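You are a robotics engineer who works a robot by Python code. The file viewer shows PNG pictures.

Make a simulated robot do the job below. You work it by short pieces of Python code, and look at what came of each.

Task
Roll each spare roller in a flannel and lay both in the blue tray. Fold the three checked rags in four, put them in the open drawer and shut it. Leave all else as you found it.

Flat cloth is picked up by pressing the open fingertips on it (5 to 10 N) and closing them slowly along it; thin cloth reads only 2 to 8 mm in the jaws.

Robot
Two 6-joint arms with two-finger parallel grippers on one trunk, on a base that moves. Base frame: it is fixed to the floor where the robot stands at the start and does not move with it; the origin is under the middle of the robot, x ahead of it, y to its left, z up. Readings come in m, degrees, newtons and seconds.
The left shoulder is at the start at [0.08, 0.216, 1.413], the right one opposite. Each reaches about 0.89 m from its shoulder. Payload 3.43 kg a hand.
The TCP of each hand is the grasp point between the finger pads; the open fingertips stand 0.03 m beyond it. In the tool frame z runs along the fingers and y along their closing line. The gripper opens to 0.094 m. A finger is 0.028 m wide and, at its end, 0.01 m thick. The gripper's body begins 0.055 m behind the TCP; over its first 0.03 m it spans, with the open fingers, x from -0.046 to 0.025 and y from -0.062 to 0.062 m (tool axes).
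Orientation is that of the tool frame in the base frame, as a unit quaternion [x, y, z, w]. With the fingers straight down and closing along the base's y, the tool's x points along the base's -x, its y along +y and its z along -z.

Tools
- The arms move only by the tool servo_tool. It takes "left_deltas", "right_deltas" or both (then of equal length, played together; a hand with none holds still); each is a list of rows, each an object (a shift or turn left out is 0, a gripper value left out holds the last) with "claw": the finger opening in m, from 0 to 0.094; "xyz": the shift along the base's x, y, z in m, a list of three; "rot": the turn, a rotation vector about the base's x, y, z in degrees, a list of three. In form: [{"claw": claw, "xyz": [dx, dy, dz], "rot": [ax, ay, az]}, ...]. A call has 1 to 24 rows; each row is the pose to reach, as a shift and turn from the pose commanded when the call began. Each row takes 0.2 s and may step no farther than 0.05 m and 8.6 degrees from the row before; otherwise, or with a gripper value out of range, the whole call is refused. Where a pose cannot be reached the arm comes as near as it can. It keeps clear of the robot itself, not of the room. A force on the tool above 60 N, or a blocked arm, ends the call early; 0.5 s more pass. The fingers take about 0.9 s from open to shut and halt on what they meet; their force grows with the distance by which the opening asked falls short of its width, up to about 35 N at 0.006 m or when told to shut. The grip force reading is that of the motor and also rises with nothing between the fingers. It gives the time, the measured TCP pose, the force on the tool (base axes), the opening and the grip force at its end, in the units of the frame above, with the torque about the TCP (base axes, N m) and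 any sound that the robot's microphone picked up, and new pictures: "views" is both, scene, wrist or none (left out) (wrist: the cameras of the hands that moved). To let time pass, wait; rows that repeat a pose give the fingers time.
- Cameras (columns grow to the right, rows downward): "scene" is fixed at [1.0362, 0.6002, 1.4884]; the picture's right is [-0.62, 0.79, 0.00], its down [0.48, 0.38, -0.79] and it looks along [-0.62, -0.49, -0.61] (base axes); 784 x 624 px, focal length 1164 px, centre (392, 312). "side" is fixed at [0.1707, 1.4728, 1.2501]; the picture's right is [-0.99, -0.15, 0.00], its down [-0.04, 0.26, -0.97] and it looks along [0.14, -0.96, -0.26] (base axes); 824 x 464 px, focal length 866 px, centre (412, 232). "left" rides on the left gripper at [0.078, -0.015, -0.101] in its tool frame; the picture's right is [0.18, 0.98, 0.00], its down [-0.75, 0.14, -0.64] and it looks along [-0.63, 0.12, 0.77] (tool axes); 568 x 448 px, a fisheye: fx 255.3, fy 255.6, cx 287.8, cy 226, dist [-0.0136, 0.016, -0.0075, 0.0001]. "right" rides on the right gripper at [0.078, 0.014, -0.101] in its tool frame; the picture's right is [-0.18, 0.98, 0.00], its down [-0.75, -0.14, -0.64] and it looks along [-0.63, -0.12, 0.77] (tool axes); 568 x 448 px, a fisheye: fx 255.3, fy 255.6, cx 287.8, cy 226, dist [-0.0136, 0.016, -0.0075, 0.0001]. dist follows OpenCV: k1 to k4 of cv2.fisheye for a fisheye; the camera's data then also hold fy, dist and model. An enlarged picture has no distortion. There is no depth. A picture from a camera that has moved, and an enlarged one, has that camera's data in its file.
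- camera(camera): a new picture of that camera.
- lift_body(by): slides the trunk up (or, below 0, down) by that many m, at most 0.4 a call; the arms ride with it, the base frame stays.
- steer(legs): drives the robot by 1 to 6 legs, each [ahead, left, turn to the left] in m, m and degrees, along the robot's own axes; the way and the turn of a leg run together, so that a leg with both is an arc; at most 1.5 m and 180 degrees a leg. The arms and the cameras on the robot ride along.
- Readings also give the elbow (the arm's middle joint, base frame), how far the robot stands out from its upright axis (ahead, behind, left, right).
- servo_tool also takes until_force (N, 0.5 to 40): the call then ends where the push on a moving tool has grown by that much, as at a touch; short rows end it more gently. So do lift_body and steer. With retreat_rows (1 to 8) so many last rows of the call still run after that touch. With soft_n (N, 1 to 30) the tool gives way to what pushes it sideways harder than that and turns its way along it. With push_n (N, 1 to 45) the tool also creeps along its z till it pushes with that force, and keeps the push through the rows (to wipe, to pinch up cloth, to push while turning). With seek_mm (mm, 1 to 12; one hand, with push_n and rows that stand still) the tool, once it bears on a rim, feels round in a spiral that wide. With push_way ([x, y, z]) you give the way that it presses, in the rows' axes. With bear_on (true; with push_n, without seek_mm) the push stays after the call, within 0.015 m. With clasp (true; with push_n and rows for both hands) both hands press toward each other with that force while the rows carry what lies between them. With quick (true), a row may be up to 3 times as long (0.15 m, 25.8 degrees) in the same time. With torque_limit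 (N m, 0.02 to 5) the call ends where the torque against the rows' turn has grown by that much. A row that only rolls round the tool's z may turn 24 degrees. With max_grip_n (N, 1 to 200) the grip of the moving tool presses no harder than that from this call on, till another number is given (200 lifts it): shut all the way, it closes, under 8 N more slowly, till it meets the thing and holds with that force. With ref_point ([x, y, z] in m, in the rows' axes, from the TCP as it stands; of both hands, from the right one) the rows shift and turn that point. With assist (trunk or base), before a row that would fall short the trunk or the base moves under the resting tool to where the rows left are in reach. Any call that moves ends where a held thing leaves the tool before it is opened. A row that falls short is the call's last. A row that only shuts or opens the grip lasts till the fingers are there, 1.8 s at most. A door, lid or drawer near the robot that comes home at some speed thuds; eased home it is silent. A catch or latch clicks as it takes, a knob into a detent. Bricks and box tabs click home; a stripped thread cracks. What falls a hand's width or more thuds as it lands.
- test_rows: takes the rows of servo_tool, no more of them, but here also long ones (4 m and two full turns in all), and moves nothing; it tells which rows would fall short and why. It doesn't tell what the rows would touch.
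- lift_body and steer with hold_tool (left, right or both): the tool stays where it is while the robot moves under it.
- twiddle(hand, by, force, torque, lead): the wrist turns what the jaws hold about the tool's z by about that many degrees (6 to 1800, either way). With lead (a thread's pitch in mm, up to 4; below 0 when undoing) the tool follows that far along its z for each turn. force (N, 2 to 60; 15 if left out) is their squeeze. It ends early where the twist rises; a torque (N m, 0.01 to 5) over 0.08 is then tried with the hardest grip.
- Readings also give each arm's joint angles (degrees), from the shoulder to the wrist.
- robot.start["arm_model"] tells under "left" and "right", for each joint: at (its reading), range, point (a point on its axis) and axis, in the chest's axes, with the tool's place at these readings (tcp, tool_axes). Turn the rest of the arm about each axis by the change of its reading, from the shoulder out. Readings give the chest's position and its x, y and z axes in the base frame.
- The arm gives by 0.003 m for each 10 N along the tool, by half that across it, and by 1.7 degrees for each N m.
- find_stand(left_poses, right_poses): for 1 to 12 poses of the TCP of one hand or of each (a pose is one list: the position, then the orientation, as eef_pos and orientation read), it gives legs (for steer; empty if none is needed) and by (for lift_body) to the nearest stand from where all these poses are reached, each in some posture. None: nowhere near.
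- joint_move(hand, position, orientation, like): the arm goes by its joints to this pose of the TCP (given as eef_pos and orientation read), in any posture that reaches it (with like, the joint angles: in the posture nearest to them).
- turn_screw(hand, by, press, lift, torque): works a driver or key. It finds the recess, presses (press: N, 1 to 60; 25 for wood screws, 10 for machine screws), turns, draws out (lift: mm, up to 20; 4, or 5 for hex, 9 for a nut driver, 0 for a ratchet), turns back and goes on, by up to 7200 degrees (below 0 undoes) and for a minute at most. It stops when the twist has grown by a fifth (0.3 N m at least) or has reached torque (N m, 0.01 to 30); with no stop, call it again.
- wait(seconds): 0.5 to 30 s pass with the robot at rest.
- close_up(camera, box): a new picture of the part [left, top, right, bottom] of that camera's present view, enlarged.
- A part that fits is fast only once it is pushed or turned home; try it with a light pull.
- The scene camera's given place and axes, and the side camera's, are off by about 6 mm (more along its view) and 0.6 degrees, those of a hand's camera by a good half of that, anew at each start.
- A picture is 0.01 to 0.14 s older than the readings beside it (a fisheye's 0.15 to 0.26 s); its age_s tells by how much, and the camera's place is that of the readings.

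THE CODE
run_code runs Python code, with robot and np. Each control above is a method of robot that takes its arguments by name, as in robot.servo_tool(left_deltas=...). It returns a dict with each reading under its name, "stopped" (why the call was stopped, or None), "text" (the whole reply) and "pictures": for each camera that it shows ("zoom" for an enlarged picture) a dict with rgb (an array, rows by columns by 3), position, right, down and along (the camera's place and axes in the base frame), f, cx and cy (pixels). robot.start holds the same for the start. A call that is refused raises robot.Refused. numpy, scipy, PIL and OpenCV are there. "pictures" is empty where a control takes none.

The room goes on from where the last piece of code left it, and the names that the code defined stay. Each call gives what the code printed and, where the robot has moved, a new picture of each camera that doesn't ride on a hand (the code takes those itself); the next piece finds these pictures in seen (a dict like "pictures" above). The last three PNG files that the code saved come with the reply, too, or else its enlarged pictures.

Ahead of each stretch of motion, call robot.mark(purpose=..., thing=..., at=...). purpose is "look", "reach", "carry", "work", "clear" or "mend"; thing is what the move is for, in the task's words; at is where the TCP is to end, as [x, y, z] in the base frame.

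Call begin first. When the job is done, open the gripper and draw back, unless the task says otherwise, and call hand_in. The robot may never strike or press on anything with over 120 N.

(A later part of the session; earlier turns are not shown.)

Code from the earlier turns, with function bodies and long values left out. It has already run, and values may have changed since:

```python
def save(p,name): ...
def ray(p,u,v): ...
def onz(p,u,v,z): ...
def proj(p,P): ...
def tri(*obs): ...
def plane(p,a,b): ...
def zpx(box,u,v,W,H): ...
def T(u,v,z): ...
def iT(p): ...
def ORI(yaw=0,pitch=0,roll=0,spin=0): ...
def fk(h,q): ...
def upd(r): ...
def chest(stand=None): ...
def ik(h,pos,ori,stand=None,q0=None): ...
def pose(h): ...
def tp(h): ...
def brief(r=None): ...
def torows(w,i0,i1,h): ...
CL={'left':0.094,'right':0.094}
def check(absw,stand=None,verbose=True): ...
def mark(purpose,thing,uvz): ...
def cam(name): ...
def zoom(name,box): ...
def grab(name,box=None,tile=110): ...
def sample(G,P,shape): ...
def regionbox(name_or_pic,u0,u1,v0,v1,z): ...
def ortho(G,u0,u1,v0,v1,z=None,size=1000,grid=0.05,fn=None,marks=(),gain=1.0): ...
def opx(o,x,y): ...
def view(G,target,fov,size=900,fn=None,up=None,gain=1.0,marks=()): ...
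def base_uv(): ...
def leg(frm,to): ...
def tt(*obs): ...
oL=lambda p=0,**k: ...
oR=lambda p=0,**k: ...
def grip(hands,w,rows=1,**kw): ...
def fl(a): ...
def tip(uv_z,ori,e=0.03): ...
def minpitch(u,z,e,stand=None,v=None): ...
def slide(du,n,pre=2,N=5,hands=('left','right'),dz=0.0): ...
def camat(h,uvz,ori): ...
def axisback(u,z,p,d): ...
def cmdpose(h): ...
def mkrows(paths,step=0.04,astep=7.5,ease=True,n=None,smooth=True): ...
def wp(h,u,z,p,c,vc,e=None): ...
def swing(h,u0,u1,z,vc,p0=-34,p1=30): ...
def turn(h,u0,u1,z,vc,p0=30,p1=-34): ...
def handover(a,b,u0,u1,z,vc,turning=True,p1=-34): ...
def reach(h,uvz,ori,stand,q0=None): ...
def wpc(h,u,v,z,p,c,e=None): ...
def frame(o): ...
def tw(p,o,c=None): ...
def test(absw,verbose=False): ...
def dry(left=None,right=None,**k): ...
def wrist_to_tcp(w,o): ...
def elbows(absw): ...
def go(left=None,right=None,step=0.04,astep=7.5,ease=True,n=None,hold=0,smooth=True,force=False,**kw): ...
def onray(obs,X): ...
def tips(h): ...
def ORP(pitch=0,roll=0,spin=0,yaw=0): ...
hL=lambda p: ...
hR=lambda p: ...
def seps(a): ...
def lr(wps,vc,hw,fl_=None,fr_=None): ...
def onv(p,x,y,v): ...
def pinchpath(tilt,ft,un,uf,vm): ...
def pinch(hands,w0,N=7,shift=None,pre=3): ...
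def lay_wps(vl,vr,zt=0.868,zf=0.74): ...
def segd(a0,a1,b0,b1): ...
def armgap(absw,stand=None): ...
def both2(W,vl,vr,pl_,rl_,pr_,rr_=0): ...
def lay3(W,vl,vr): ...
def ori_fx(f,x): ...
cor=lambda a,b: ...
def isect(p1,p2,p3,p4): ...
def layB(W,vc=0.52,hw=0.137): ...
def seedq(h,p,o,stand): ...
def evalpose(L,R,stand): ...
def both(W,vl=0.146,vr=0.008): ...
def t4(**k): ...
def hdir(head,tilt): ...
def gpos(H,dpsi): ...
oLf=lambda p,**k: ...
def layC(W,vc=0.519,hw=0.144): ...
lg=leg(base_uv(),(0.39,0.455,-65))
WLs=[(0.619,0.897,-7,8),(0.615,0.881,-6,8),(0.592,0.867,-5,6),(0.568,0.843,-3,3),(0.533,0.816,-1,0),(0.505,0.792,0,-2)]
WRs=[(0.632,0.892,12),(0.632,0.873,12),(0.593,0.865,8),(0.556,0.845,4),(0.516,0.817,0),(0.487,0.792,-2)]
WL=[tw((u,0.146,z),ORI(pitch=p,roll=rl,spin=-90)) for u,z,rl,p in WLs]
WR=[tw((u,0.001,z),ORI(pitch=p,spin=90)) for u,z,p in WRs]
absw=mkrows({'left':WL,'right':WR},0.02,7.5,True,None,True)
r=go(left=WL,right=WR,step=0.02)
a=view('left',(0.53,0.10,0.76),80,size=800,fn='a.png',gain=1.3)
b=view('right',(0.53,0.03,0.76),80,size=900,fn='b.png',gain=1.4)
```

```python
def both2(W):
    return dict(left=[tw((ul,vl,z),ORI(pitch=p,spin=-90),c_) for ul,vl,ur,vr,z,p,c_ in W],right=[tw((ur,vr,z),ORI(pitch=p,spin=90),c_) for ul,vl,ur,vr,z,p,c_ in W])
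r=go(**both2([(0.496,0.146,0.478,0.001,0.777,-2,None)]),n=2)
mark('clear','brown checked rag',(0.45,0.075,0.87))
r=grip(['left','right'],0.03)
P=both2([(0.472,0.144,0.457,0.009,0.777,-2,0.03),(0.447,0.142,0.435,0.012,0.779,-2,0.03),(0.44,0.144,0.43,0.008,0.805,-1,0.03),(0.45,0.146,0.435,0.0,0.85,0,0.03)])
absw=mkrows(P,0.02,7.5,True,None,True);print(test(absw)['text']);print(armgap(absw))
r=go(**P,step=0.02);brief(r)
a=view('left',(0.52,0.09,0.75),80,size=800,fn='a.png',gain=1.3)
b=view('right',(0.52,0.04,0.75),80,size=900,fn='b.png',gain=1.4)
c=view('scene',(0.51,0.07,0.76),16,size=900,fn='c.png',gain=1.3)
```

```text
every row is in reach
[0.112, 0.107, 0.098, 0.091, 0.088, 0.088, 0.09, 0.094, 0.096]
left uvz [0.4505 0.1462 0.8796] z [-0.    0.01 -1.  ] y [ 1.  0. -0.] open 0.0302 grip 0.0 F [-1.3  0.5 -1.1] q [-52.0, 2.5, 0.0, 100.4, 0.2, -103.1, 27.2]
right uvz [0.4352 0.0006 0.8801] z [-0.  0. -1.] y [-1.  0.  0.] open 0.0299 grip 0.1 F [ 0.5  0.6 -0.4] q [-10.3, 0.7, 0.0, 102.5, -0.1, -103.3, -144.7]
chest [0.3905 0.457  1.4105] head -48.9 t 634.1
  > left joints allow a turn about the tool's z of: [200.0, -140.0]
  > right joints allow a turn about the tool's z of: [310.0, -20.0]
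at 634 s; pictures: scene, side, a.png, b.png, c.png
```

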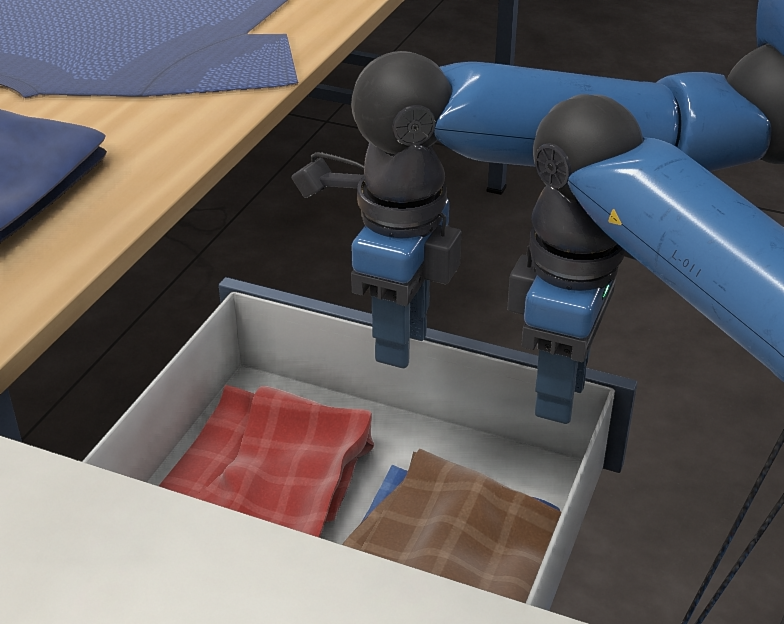

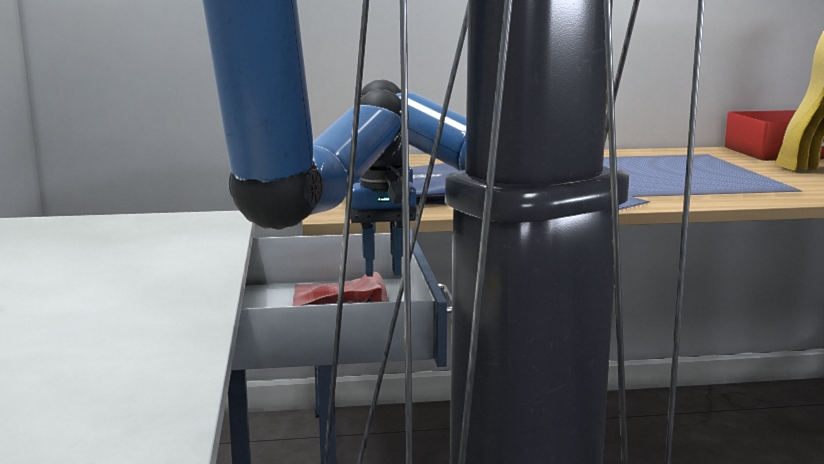

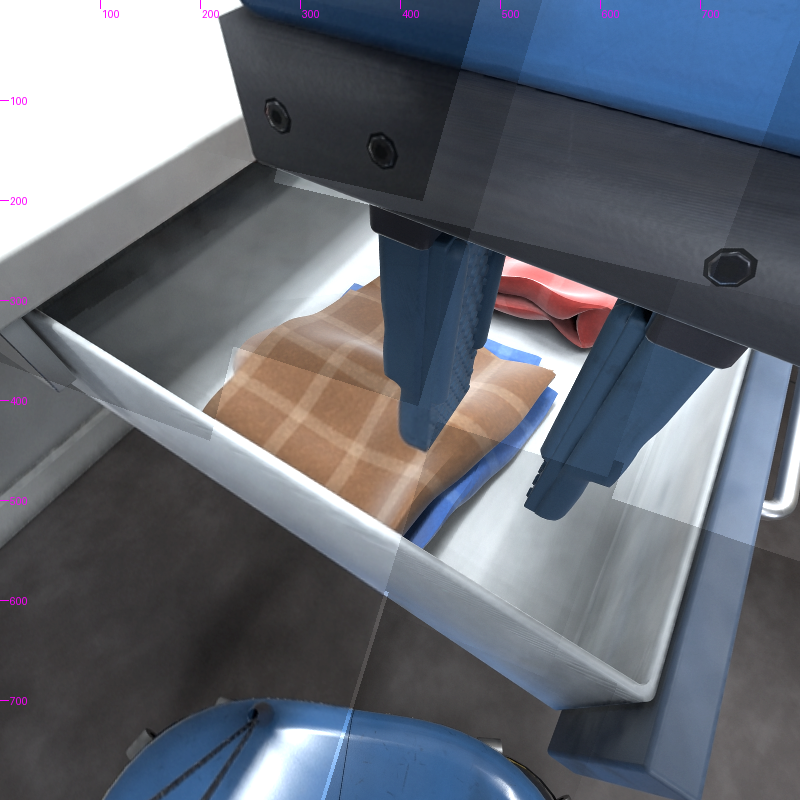

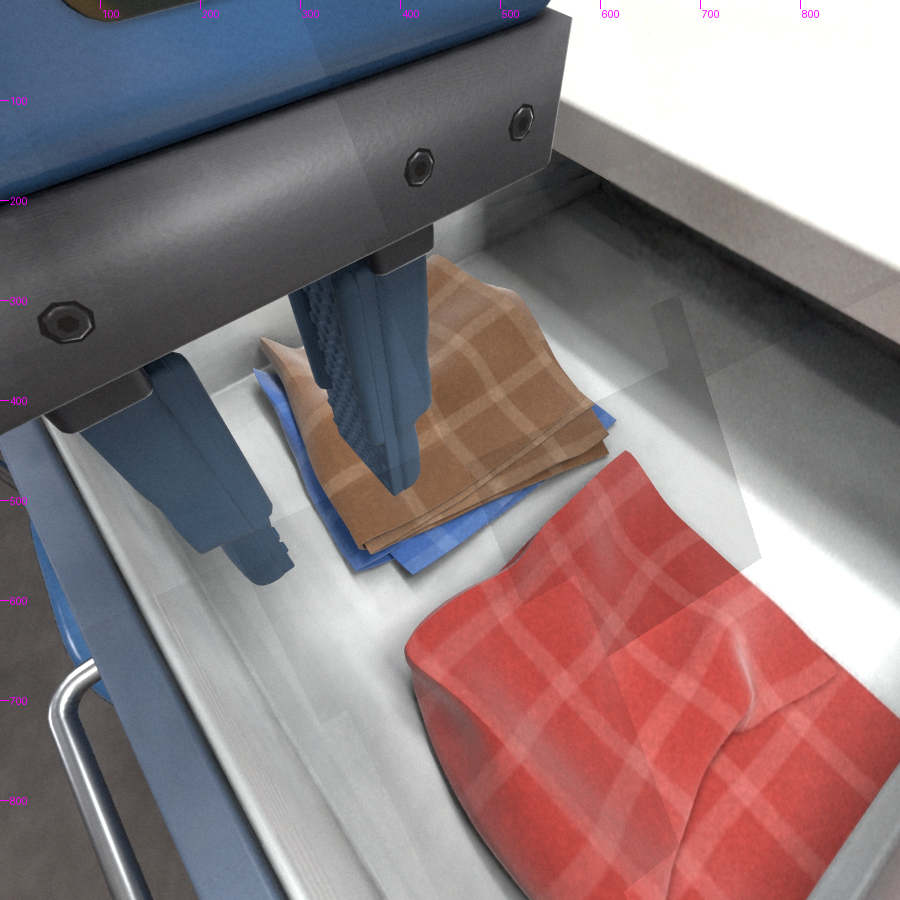

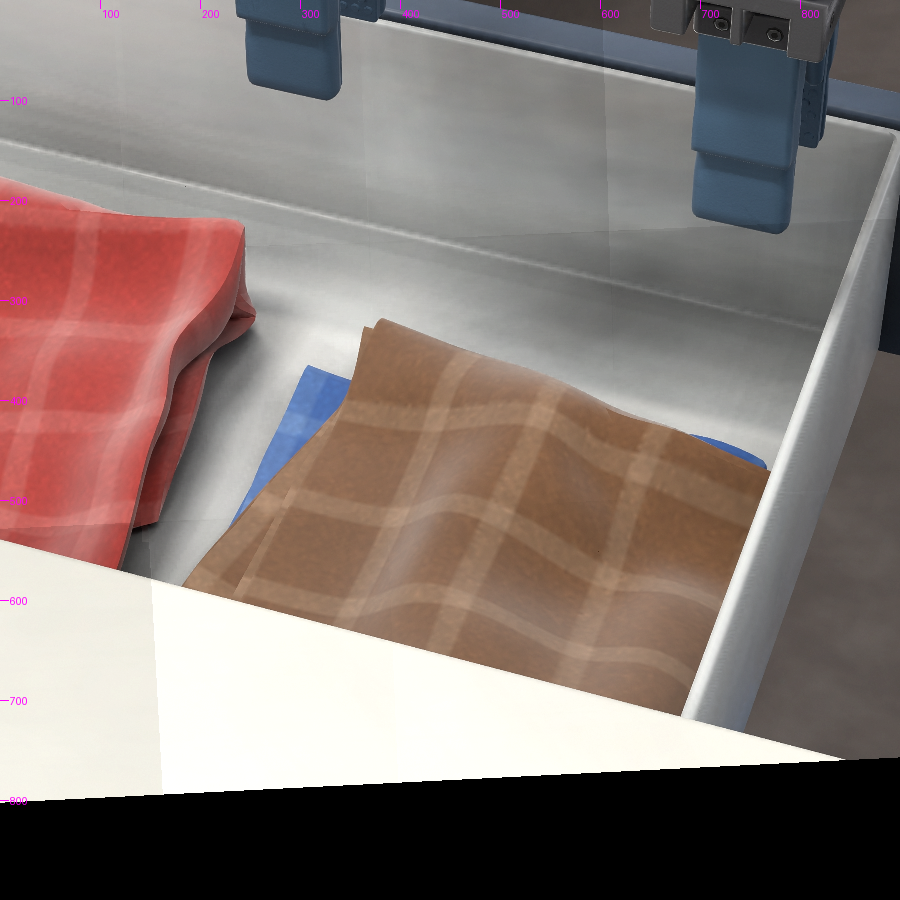

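```python
GF_r=grab('right')
ob=ortho(GF_r,0.38,0.66,-0.21,0.19,z=0.742,fn='b.png',grid=0.02,size=1200,gain=1.3)
a=view('left',(0.52,-0.05,0.745),30,size=900,fn='a.png',gain=1.2)
c=view(GF_r,(0.56,-0.14,0.742),40,size=900,fn='c.png',gain=1.4)
print(iT(GF_r['base']['position']))
```

```text
[ 0.4211 -0.0784  0.982 ]
at 634 s; pictures: b.png, a.png, c.png
```

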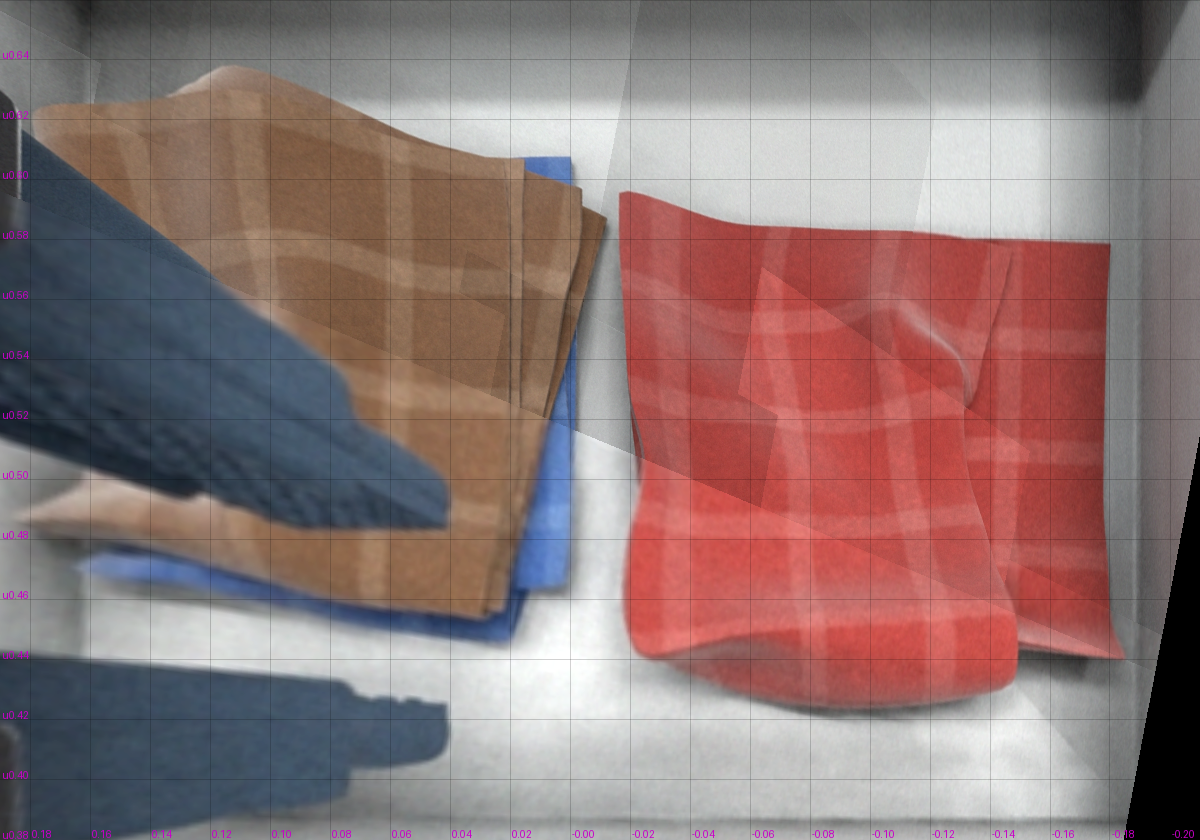

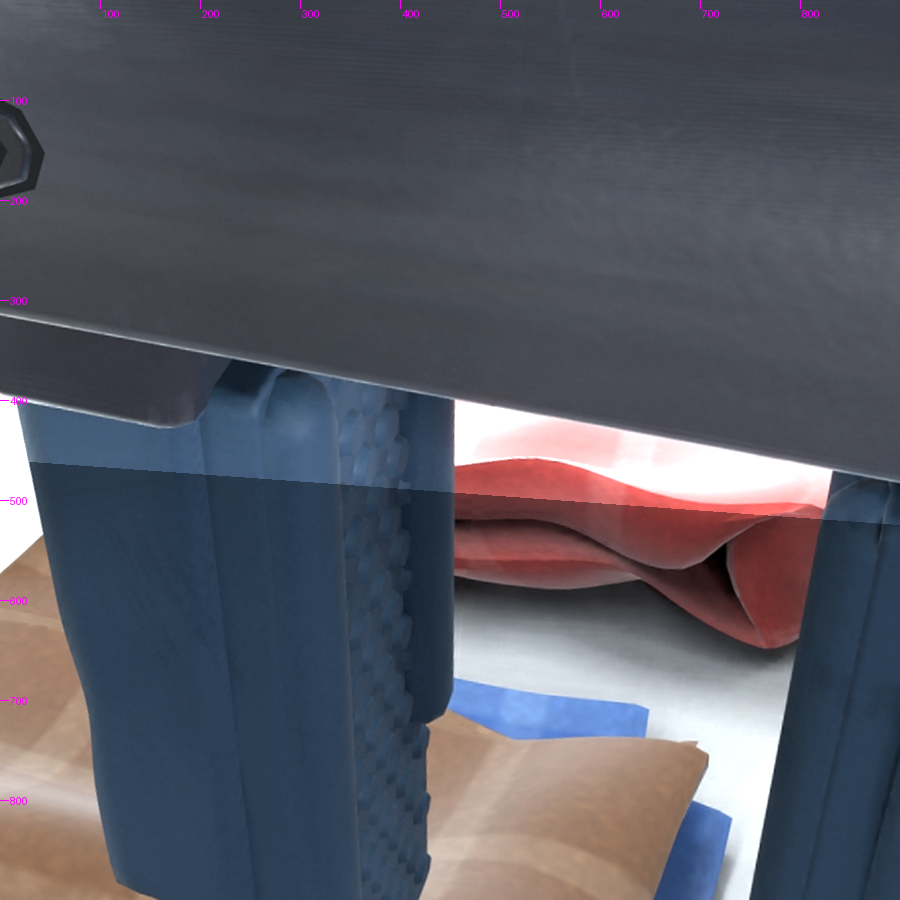

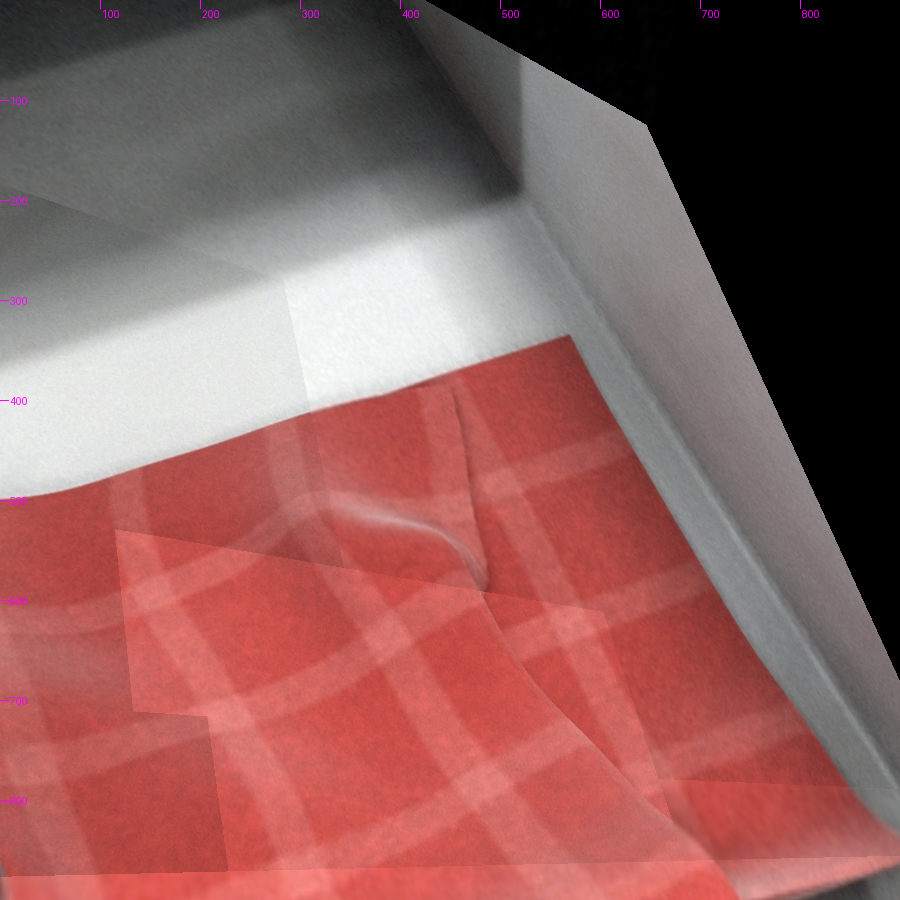

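```python
O=ortho('scene',0.33,0.70,-0.24,0.22,z=0.74,size=1000,fn='a.png')
p=view('right',(0.52,-0.1,0.735),70,fn='b.png')
p2=view('left',(0.52,0.0,0.735),90,fn='c.png')
```

```text
at 634 s; pictures: a.png, b.png, c.png
```

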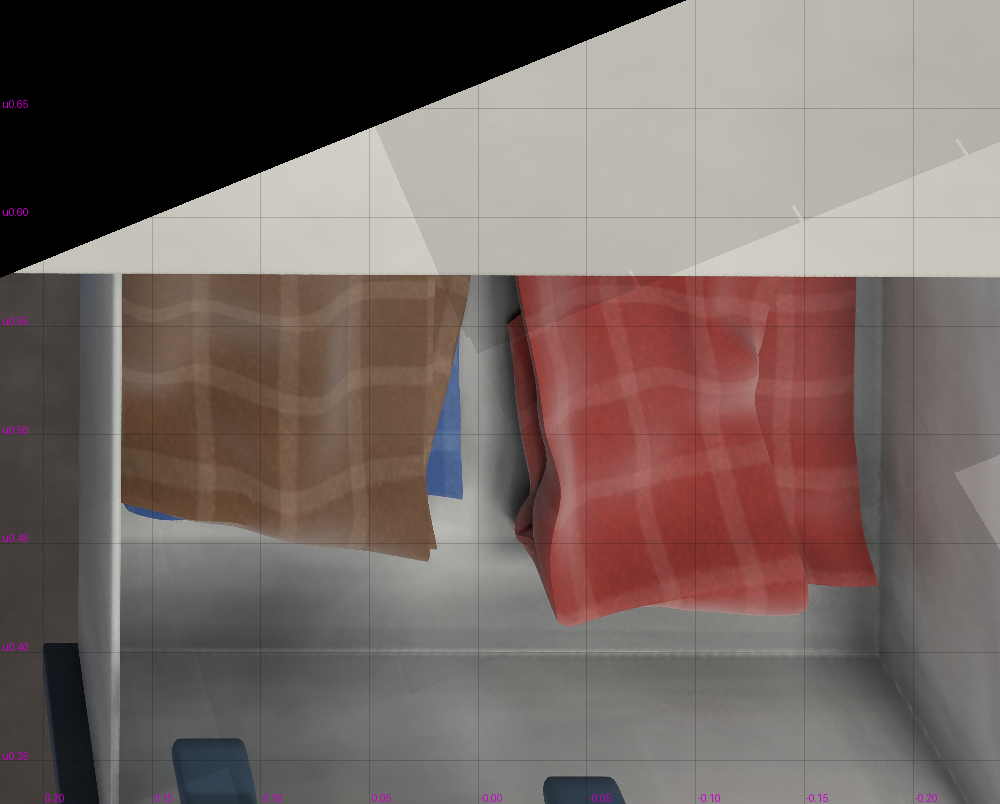

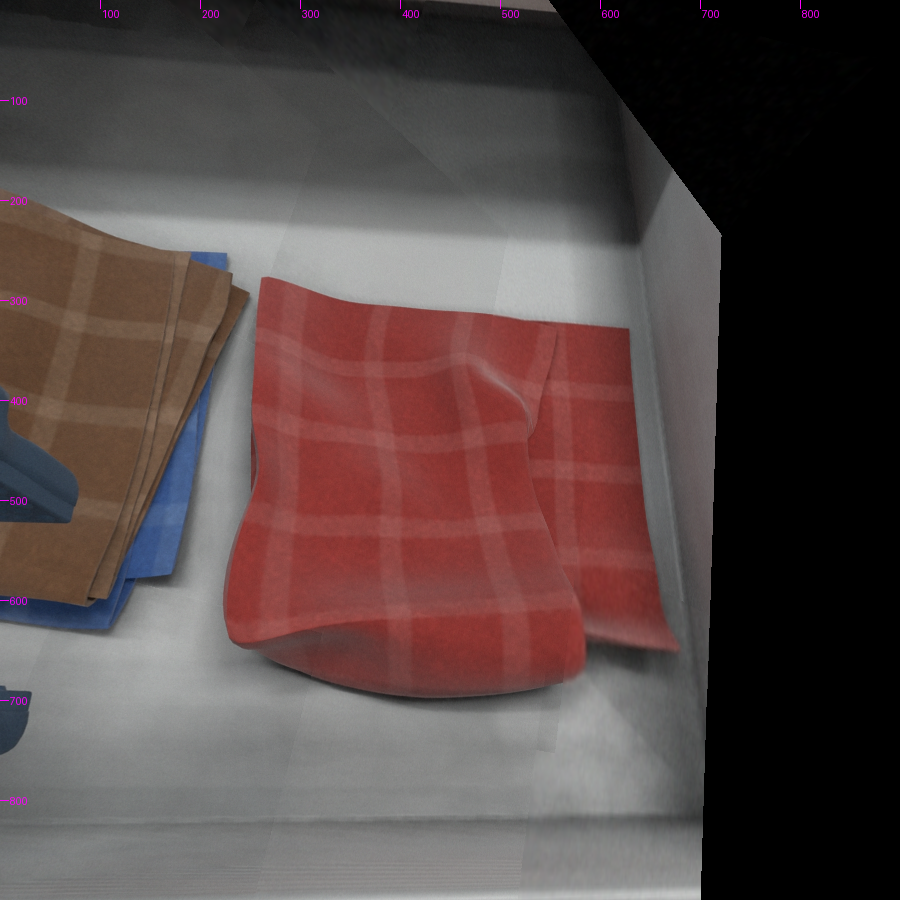

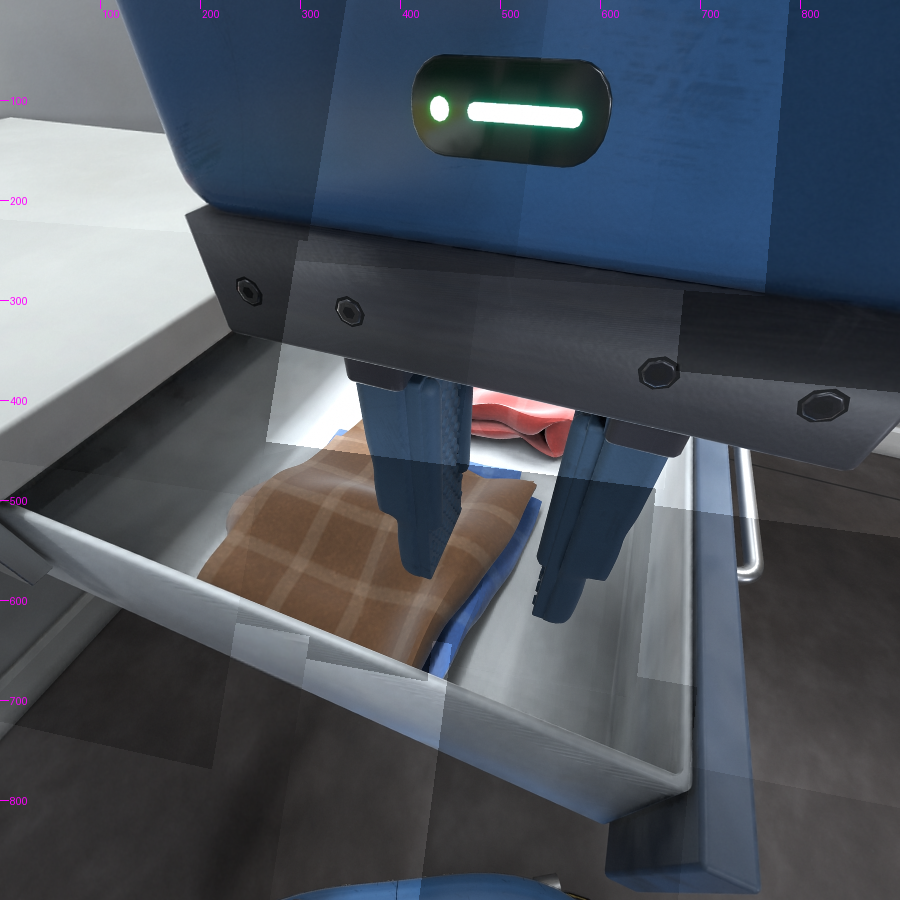

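```python
pr=view('right',(0.545,-0.135,0.74),26,fn='a.png',gain=1.3)
ps=view('scene',(0.535,-0.135,0.74),6.5,fn='b.png',gain=1.3)
brief()
```

```text
left uvz [0.4505 0.1462 0.8796] z [-0.    0.01 -1.  ] y [ 1.  0. -0.] open 0.0302 grip 0.0 F [-1.3  0.5 -1.1] q [-52.0, 2.5, 0.0, 100.4, 0.2, -103.1, 27.2]
right uvz [0.4352 0.0006 0.8801] z [-0.  0. -1.] y [-1.  0.  0.] open 0.0299 grip 0.1 F [ 0.5  0.6 -0.4] q [-10.3, 0.7, 0.0, 102.5, -0.1, -103.3, -144.7]
chest [0.3905 0.457  1.4105] head -48.9 t 634.1
at 634 s; pictures: a.png, b.png
```

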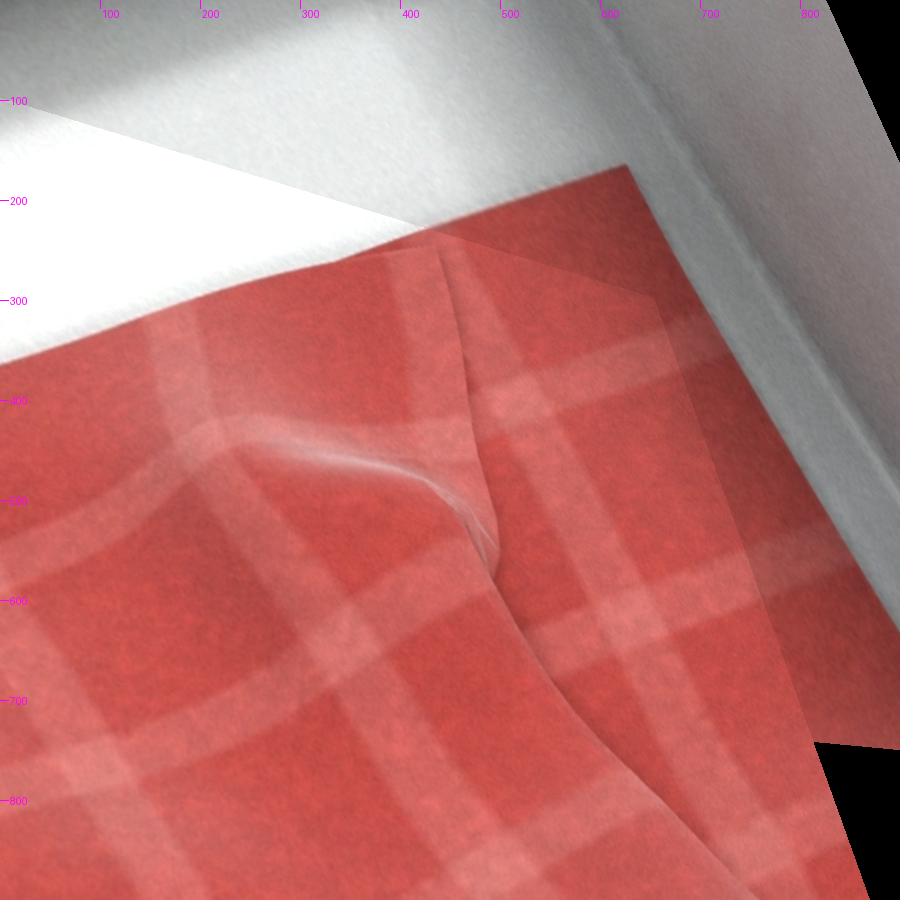

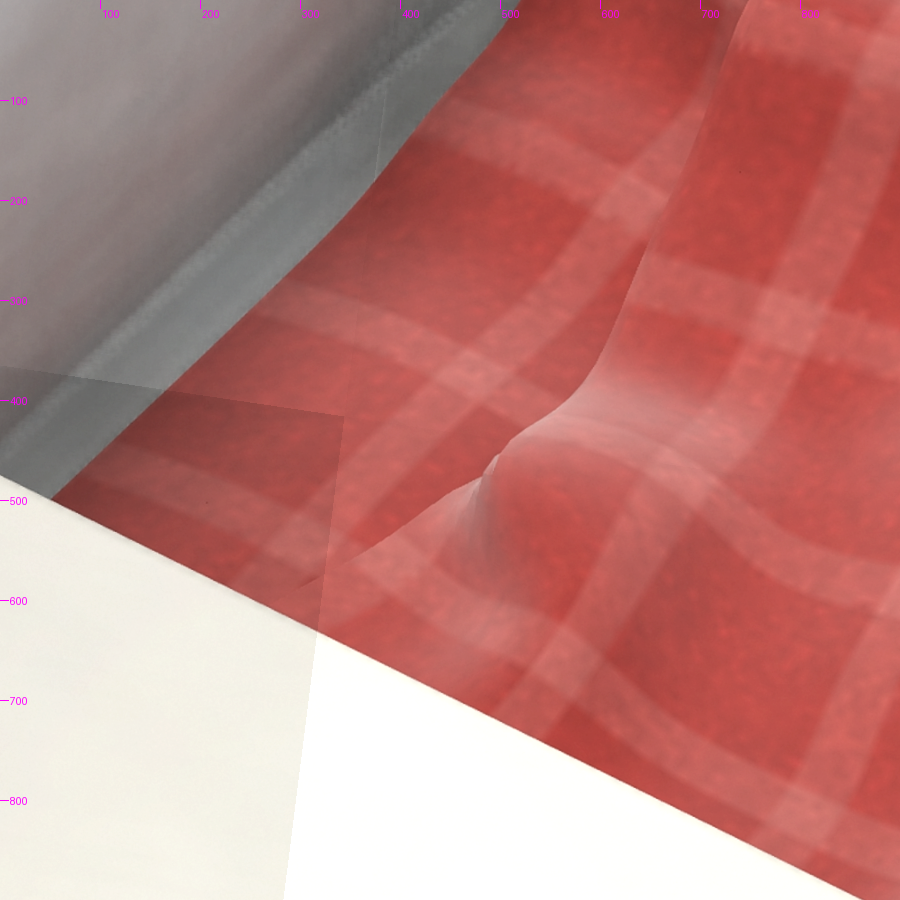

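```python
for nm,a,b in [('L1 r2 c',(340,635),(685,470)),('L1 r1 c',(205,440),(565,668)),('L1 hem r2',(478,555),(555,412)),('L1 hem r1',(472,420),(375,548)),('L1 hem r3',(645,785),(638,272)),('L2 r1',(518,402),(300,535)),('L2 r2',(628,618),(472,372)),('L2 hem r1',(725,335),(100,455)),('L2 hem r2',(845,540),(270,293)),('L1 r3 c',(500,870),(790,310)),('kink',(497,555),(485,478))]:
    print(nm,tt((pr,*a),(ps,*b)))
print(iT(onz(pr,437,245,0.738)),iT(onz(pr,627,165,0.731)))
```

```text
L1 r2 c (array([ 0.5231, -0.1073,  0.7428]), array([0.0019, 0.0019]))
L1 r1 c (array([ 0.5603, -0.102 ,  0.7399]), array([0.0019, 0.0019]))
L1 hem r2 (array([ 0.5251, -0.1278,  0.7448]), array([0.0028, 0.0028]))
L1 hem r1 (array([ 0.5506, -0.1391,  0.7337]), array([0.0024, 0.0024]))
L1 hem r3 (array([ 0.4893, -0.1363,  0.7373]), array([0.0017, 0.0017]))
L2 r1 (array([ 0.5523, -0.1487,  0.7313]), array([0.001, 0.001]))
L2 r2 (array([ 0.5137, -0.1471,  0.7318]), array([0.0013, 0.0013]))
L2 hem r1 (array([ 0.5516, -0.1832,  0.7276]), array([0.0018, 0.0018]))
L2 hem r2 (array([ 0.5129, -0.1819,  0.7282]), array([0.0018, 0.0018]))
L1 r3 c (array([ 0.4862, -0.1137,  0.7395]), array([0.0017, 0.0017]))
kink (array([ 0.5301, -0.1343,  0.732 ]), array([0.0016, 0.0016]))
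[ 0.5795 -0.1486  0.738 ] [ 0.5857 -0.1849  0.731 ]
at 634 s; pictures: none, as the robot has not moved
```

```python
print(base_uv())
b=base_uv()
for zc in (1.41,1.39,1.375,1.36):
    for L in ((0.45,0.146,0.85),(0.58,0.16,0.88)):
        print(zc,L,evalpose(tw(L,ORI(spin=-30)),tw((0.533,-0.122,0.727),ORI(spin=90,yaw=-6)),(b[0],b[1],zc,b[2])))
```

```text
[  0.3905   0.459  -65.1   ]
1.41 (0.45, 0.146, 0.85) (0.121, {'left': (0.0, 0.206, [-52, 3, 100, 0, -103, 87]), 'right': (0.2, 0.385, [-11, 43, 12, 0, -56, -138])})
1.41 (0.58, 0.16, 0.88) (0.205, {'left': (0.0, 0.228, [-32, -5, 114, 0, -109, 67]), 'right': (0.2, 0.385, [-11, 43, 12, 0, -56, -138])})
1.39 (0.45, 0.146, 0.85) (0.092, {'left': (0.0, 0.206, [-52, 3, 103, 0, -106, 87]), 'right': (0.0, 0.353, [-11, 34, 35, 0, -69, -138])})
1.39 (0.58, 0.16, 0.88) (0.204, {'left': (0.0, 0.228, [-32, -4, 117, 0, -113, 67]), 'right': (0.0, 0.353, [-11, 34, 35, 0, -69, -138])})
1.375 (0.45, 0.146, 0.85) (0.091, {'left': (0.0, 0.205, [-52, 4, 105, 0, -109, 87]), 'right': (0.0, 0.345, [-11, 32, 42, 0, -74, -138])})
1.375 (0.58, 0.16, 0.88) (0.205, {'left': (1.5, 0.227, [-32, -3, 119, 0, -115, 67]), 'right': (0.0, 0.345, [-11, 32, 42, 0, -74, -138])})
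1.36 (0.45, 0.146, 0.85) (0.091, {'left': (0.0, 0.204, [-52, 4, 108, 0, -112, 87]), 'right': (0.0, 0.339, [-11, 30, 47, 0, -78, -138])})
1.36 (0.58, 0.16, 0.88) (0.208, {'left': (8.9, 0.228, [-32, -4, 122, 0, -115, 67]), 'right': (0.0, 0.339, [-11, 30, 47, 0, -78, -138])})
at 634 s; pictures: none, as the robot has not moved
```

```python
mark('mend','red checked rag',(0.533,-0.122,0.76))
upd(robot.lift_body(by=-0.025))
oA=ORI(spin=90,yaw=-6)
r=go(left=[tw((0.50,0.17,0.875),ORI(spin=-50),0.04),tw((0.57,0.19,0.89),ORI(spin=0),0.04)],right=[tw((0.50,-0.085,0.81),oA,0.06),tw((0.533,-0.122,0.76),oA,0.06)],astep=8.3)
brief(r)
pr2=view('right',(0.535,-0.125,0.738),50,fn='a.png',gain=1.2,marks=[(0.503,-0.119,0.738),(0.563,-0.125,0.735)])
ps2=view('scene',(0.535,-0.125,0.75),8,fn='b.png',gain=1.2)
```

```text
left uvz [0.57   0.1907 0.9184] z [-0.  0. -1.] y [0. 1. 0.] open 0.04 grip 0.0 F [-1.4 -0.4 -1.9] q [-34.6, -8.0, 0.0, 123.3, 0.2, -115.3, 99.7]
right uvz [ 0.5332 -0.1217  0.7898] z [-0. -0. -1.] y [-0.99  0.11  0.  ] open 0.0597 grip 0.0 F [ 0.8 -2.   0.1] q [-11.5, 29.1, 0.0, 50.9, -0.2, -79.8, -137.6]
chest [0.3903 0.457  1.3853] head -48.9 t 638.0
  > left joints allow a turn about the tool's z of: [270.0, -70.0]
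  > right joints allow a turn about the tool's z of: [310.0, -30.0]
at 638 s; pictures: scene, side, a.png, b.png
```

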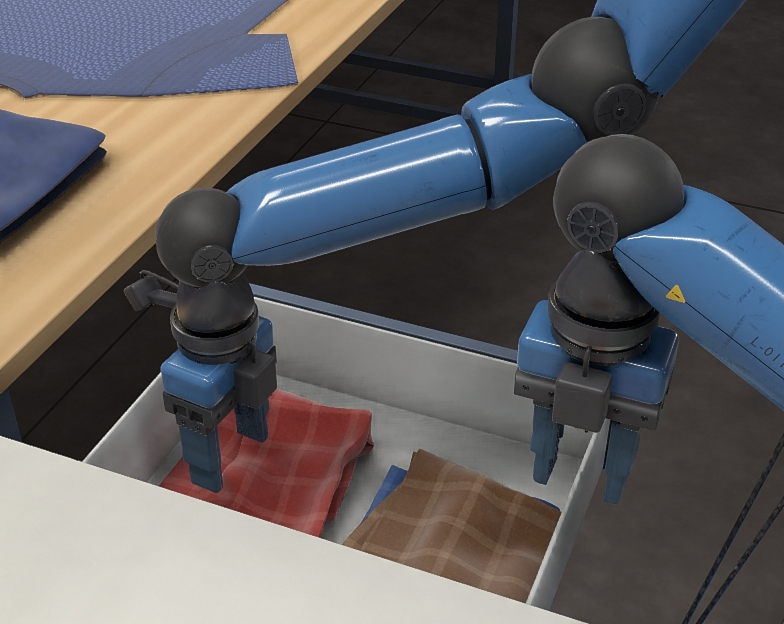

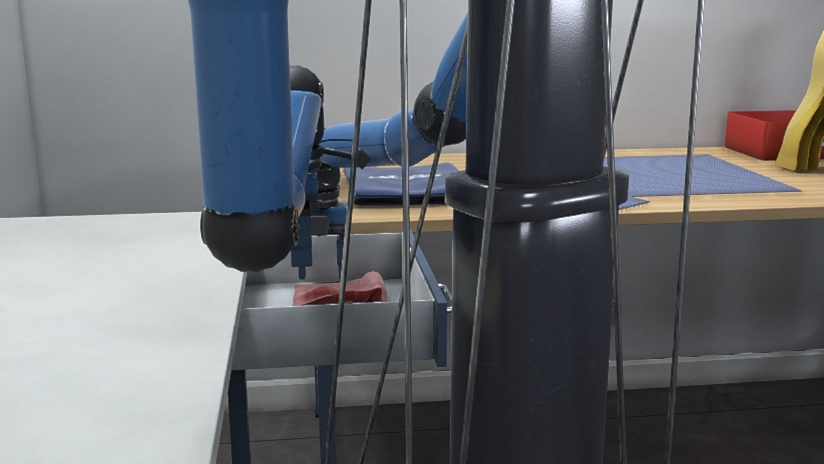

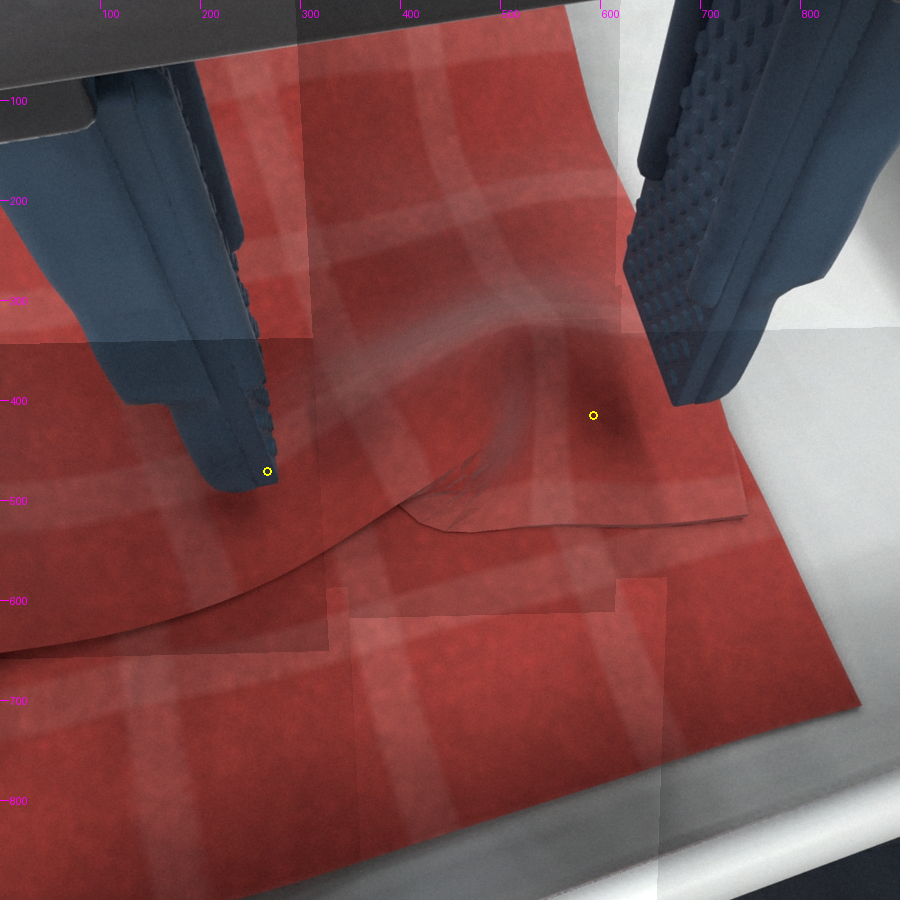

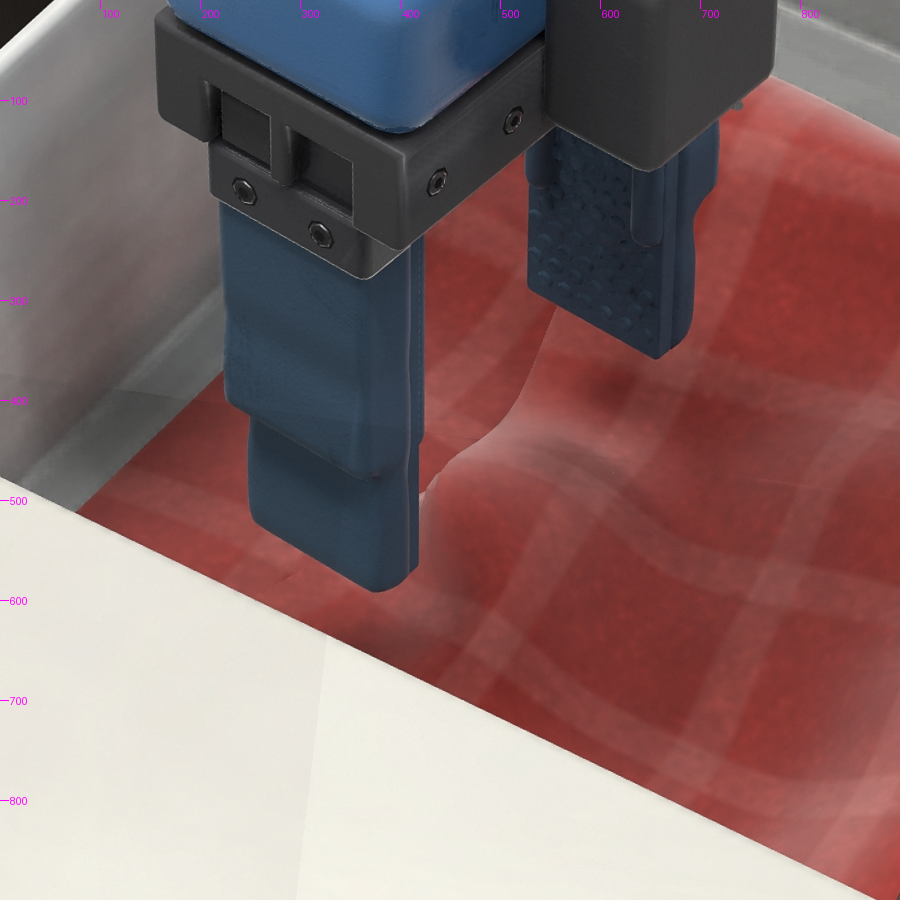

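```python
r=go(right=[tw((0.536,-0.122,0.722),oA,0.06)],step=0.008,until_force=5)
brief(r);print(tips('right'))
pr2=view('right',(0.535,-0.125,0.738),55,fn='a.png',gain=1.2)
```

```text
STOPPED: stopped in row 6 (right hand): the force on the tool changed by as much as was asked; the commanded pose now lies on the row's line, as far along as the tool got
left uvz [0.5702 0.1903 0.9179] z [-0.  0. -1.] y [0.01 1.   0.  ] open 0.04 grip 0.1 F [-0.7  0.3 -1.5] q [-34.6, -8.0, 0.0, 123.2, 0.2, -115.3, 99.6]
right uvz [ 0.5363 -0.1228  0.76  ] z [-0.   -0.01 -1.  ] y [-0.99  0.11  0.  ] open 0.06 grip 0.1 F [1.  0.8 1.9] q [-11.7, 33.0, 0.0, 38.5, -0.3, -71.3, -137.2]
chest [0.3905 0.4568 1.3853] head -48.9 t 640.1
  > right joints allow a turn about the tool's z of: [310.0, -30.0]
  > stopped in row 6 (right hand): the force on the tool changed by as much as was asked; the commanded pose now lies on the row's line, as far along as the tool got
[ 0.5362 -0.123   0.73  ]
at 640 s; pictures: scene, side, a.png
```

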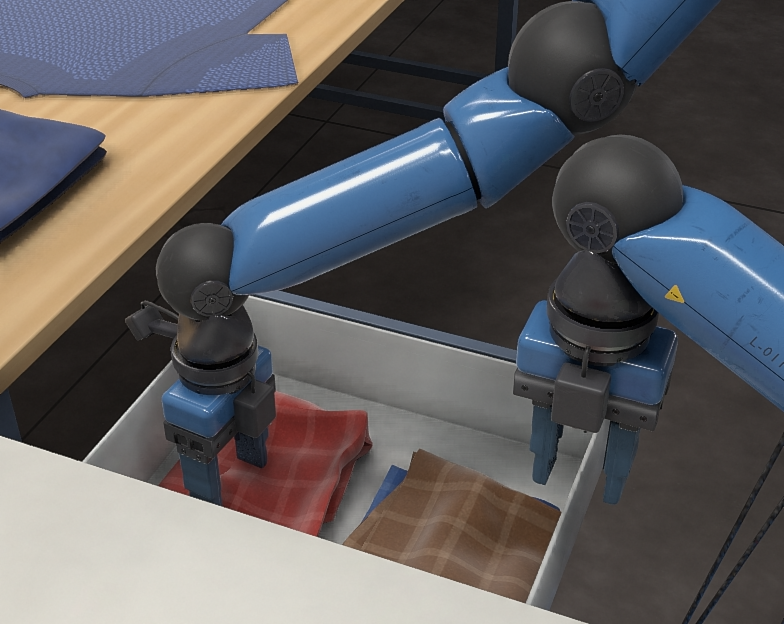

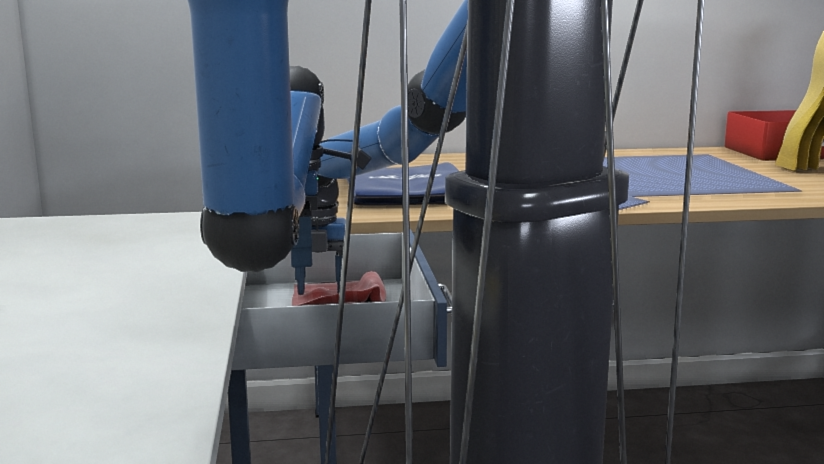

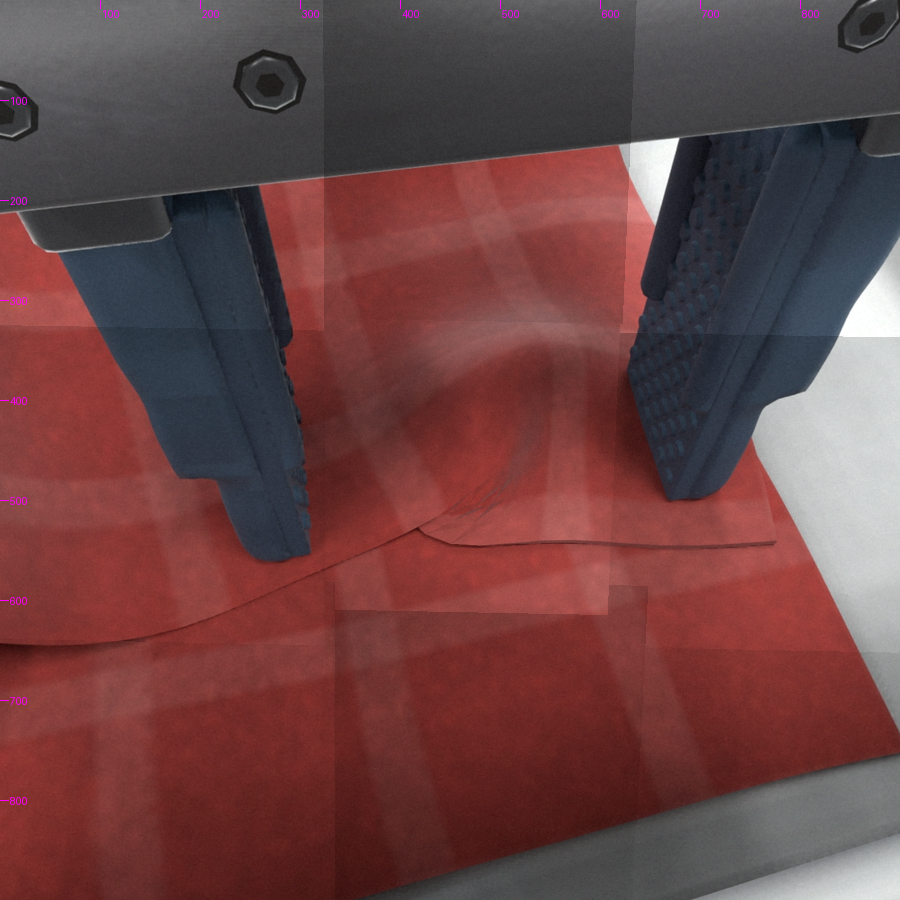

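```python
r=upd(robot.servo_tool(right_deltas=[{'claw':w} for w in (0.054,0.048,0.042,0.036,0.03)],push_n=4));CL['right']=0.03
brief(r);print(tips('right'))
pr2=view('right',(0.535,-0.125,0.738),55,fn='a.png',gain=1.2)
ps2=view('scene',(0.535,-0.125,0.75),8,fn='b.png',gain=1.2)
```

```text
left uvz [0.5702 0.1908 0.9182] z [-0.  0. -1.] y [0.01 1.   0.  ] open 0.04 grip 0.1 F [-0.5  0.6 -1.6] q [-34.6, -8.0, 0.0, 123.2, 0.2, -115.3, 99.6]
right uvz [ 0.5363 -0.1225  0.7597] z [-0.  0. -1.] y [-0.99  0.11  0.  ] open 0.0293 grip 0.0 F [0.1 0.6 5.3] q [-11.5, 33.5, 0.0, 37.4, 0.1, -71.1, -137.5]
chest [0.3906 0.4576 1.3854] head -48.9 t 643.2
  > right joints allow a turn about the tool's z of: [310.0, -30.0]
[ 0.5363 -0.1224  0.7297]
at 643 s; pictures: scene, side, a.png, b.png
```

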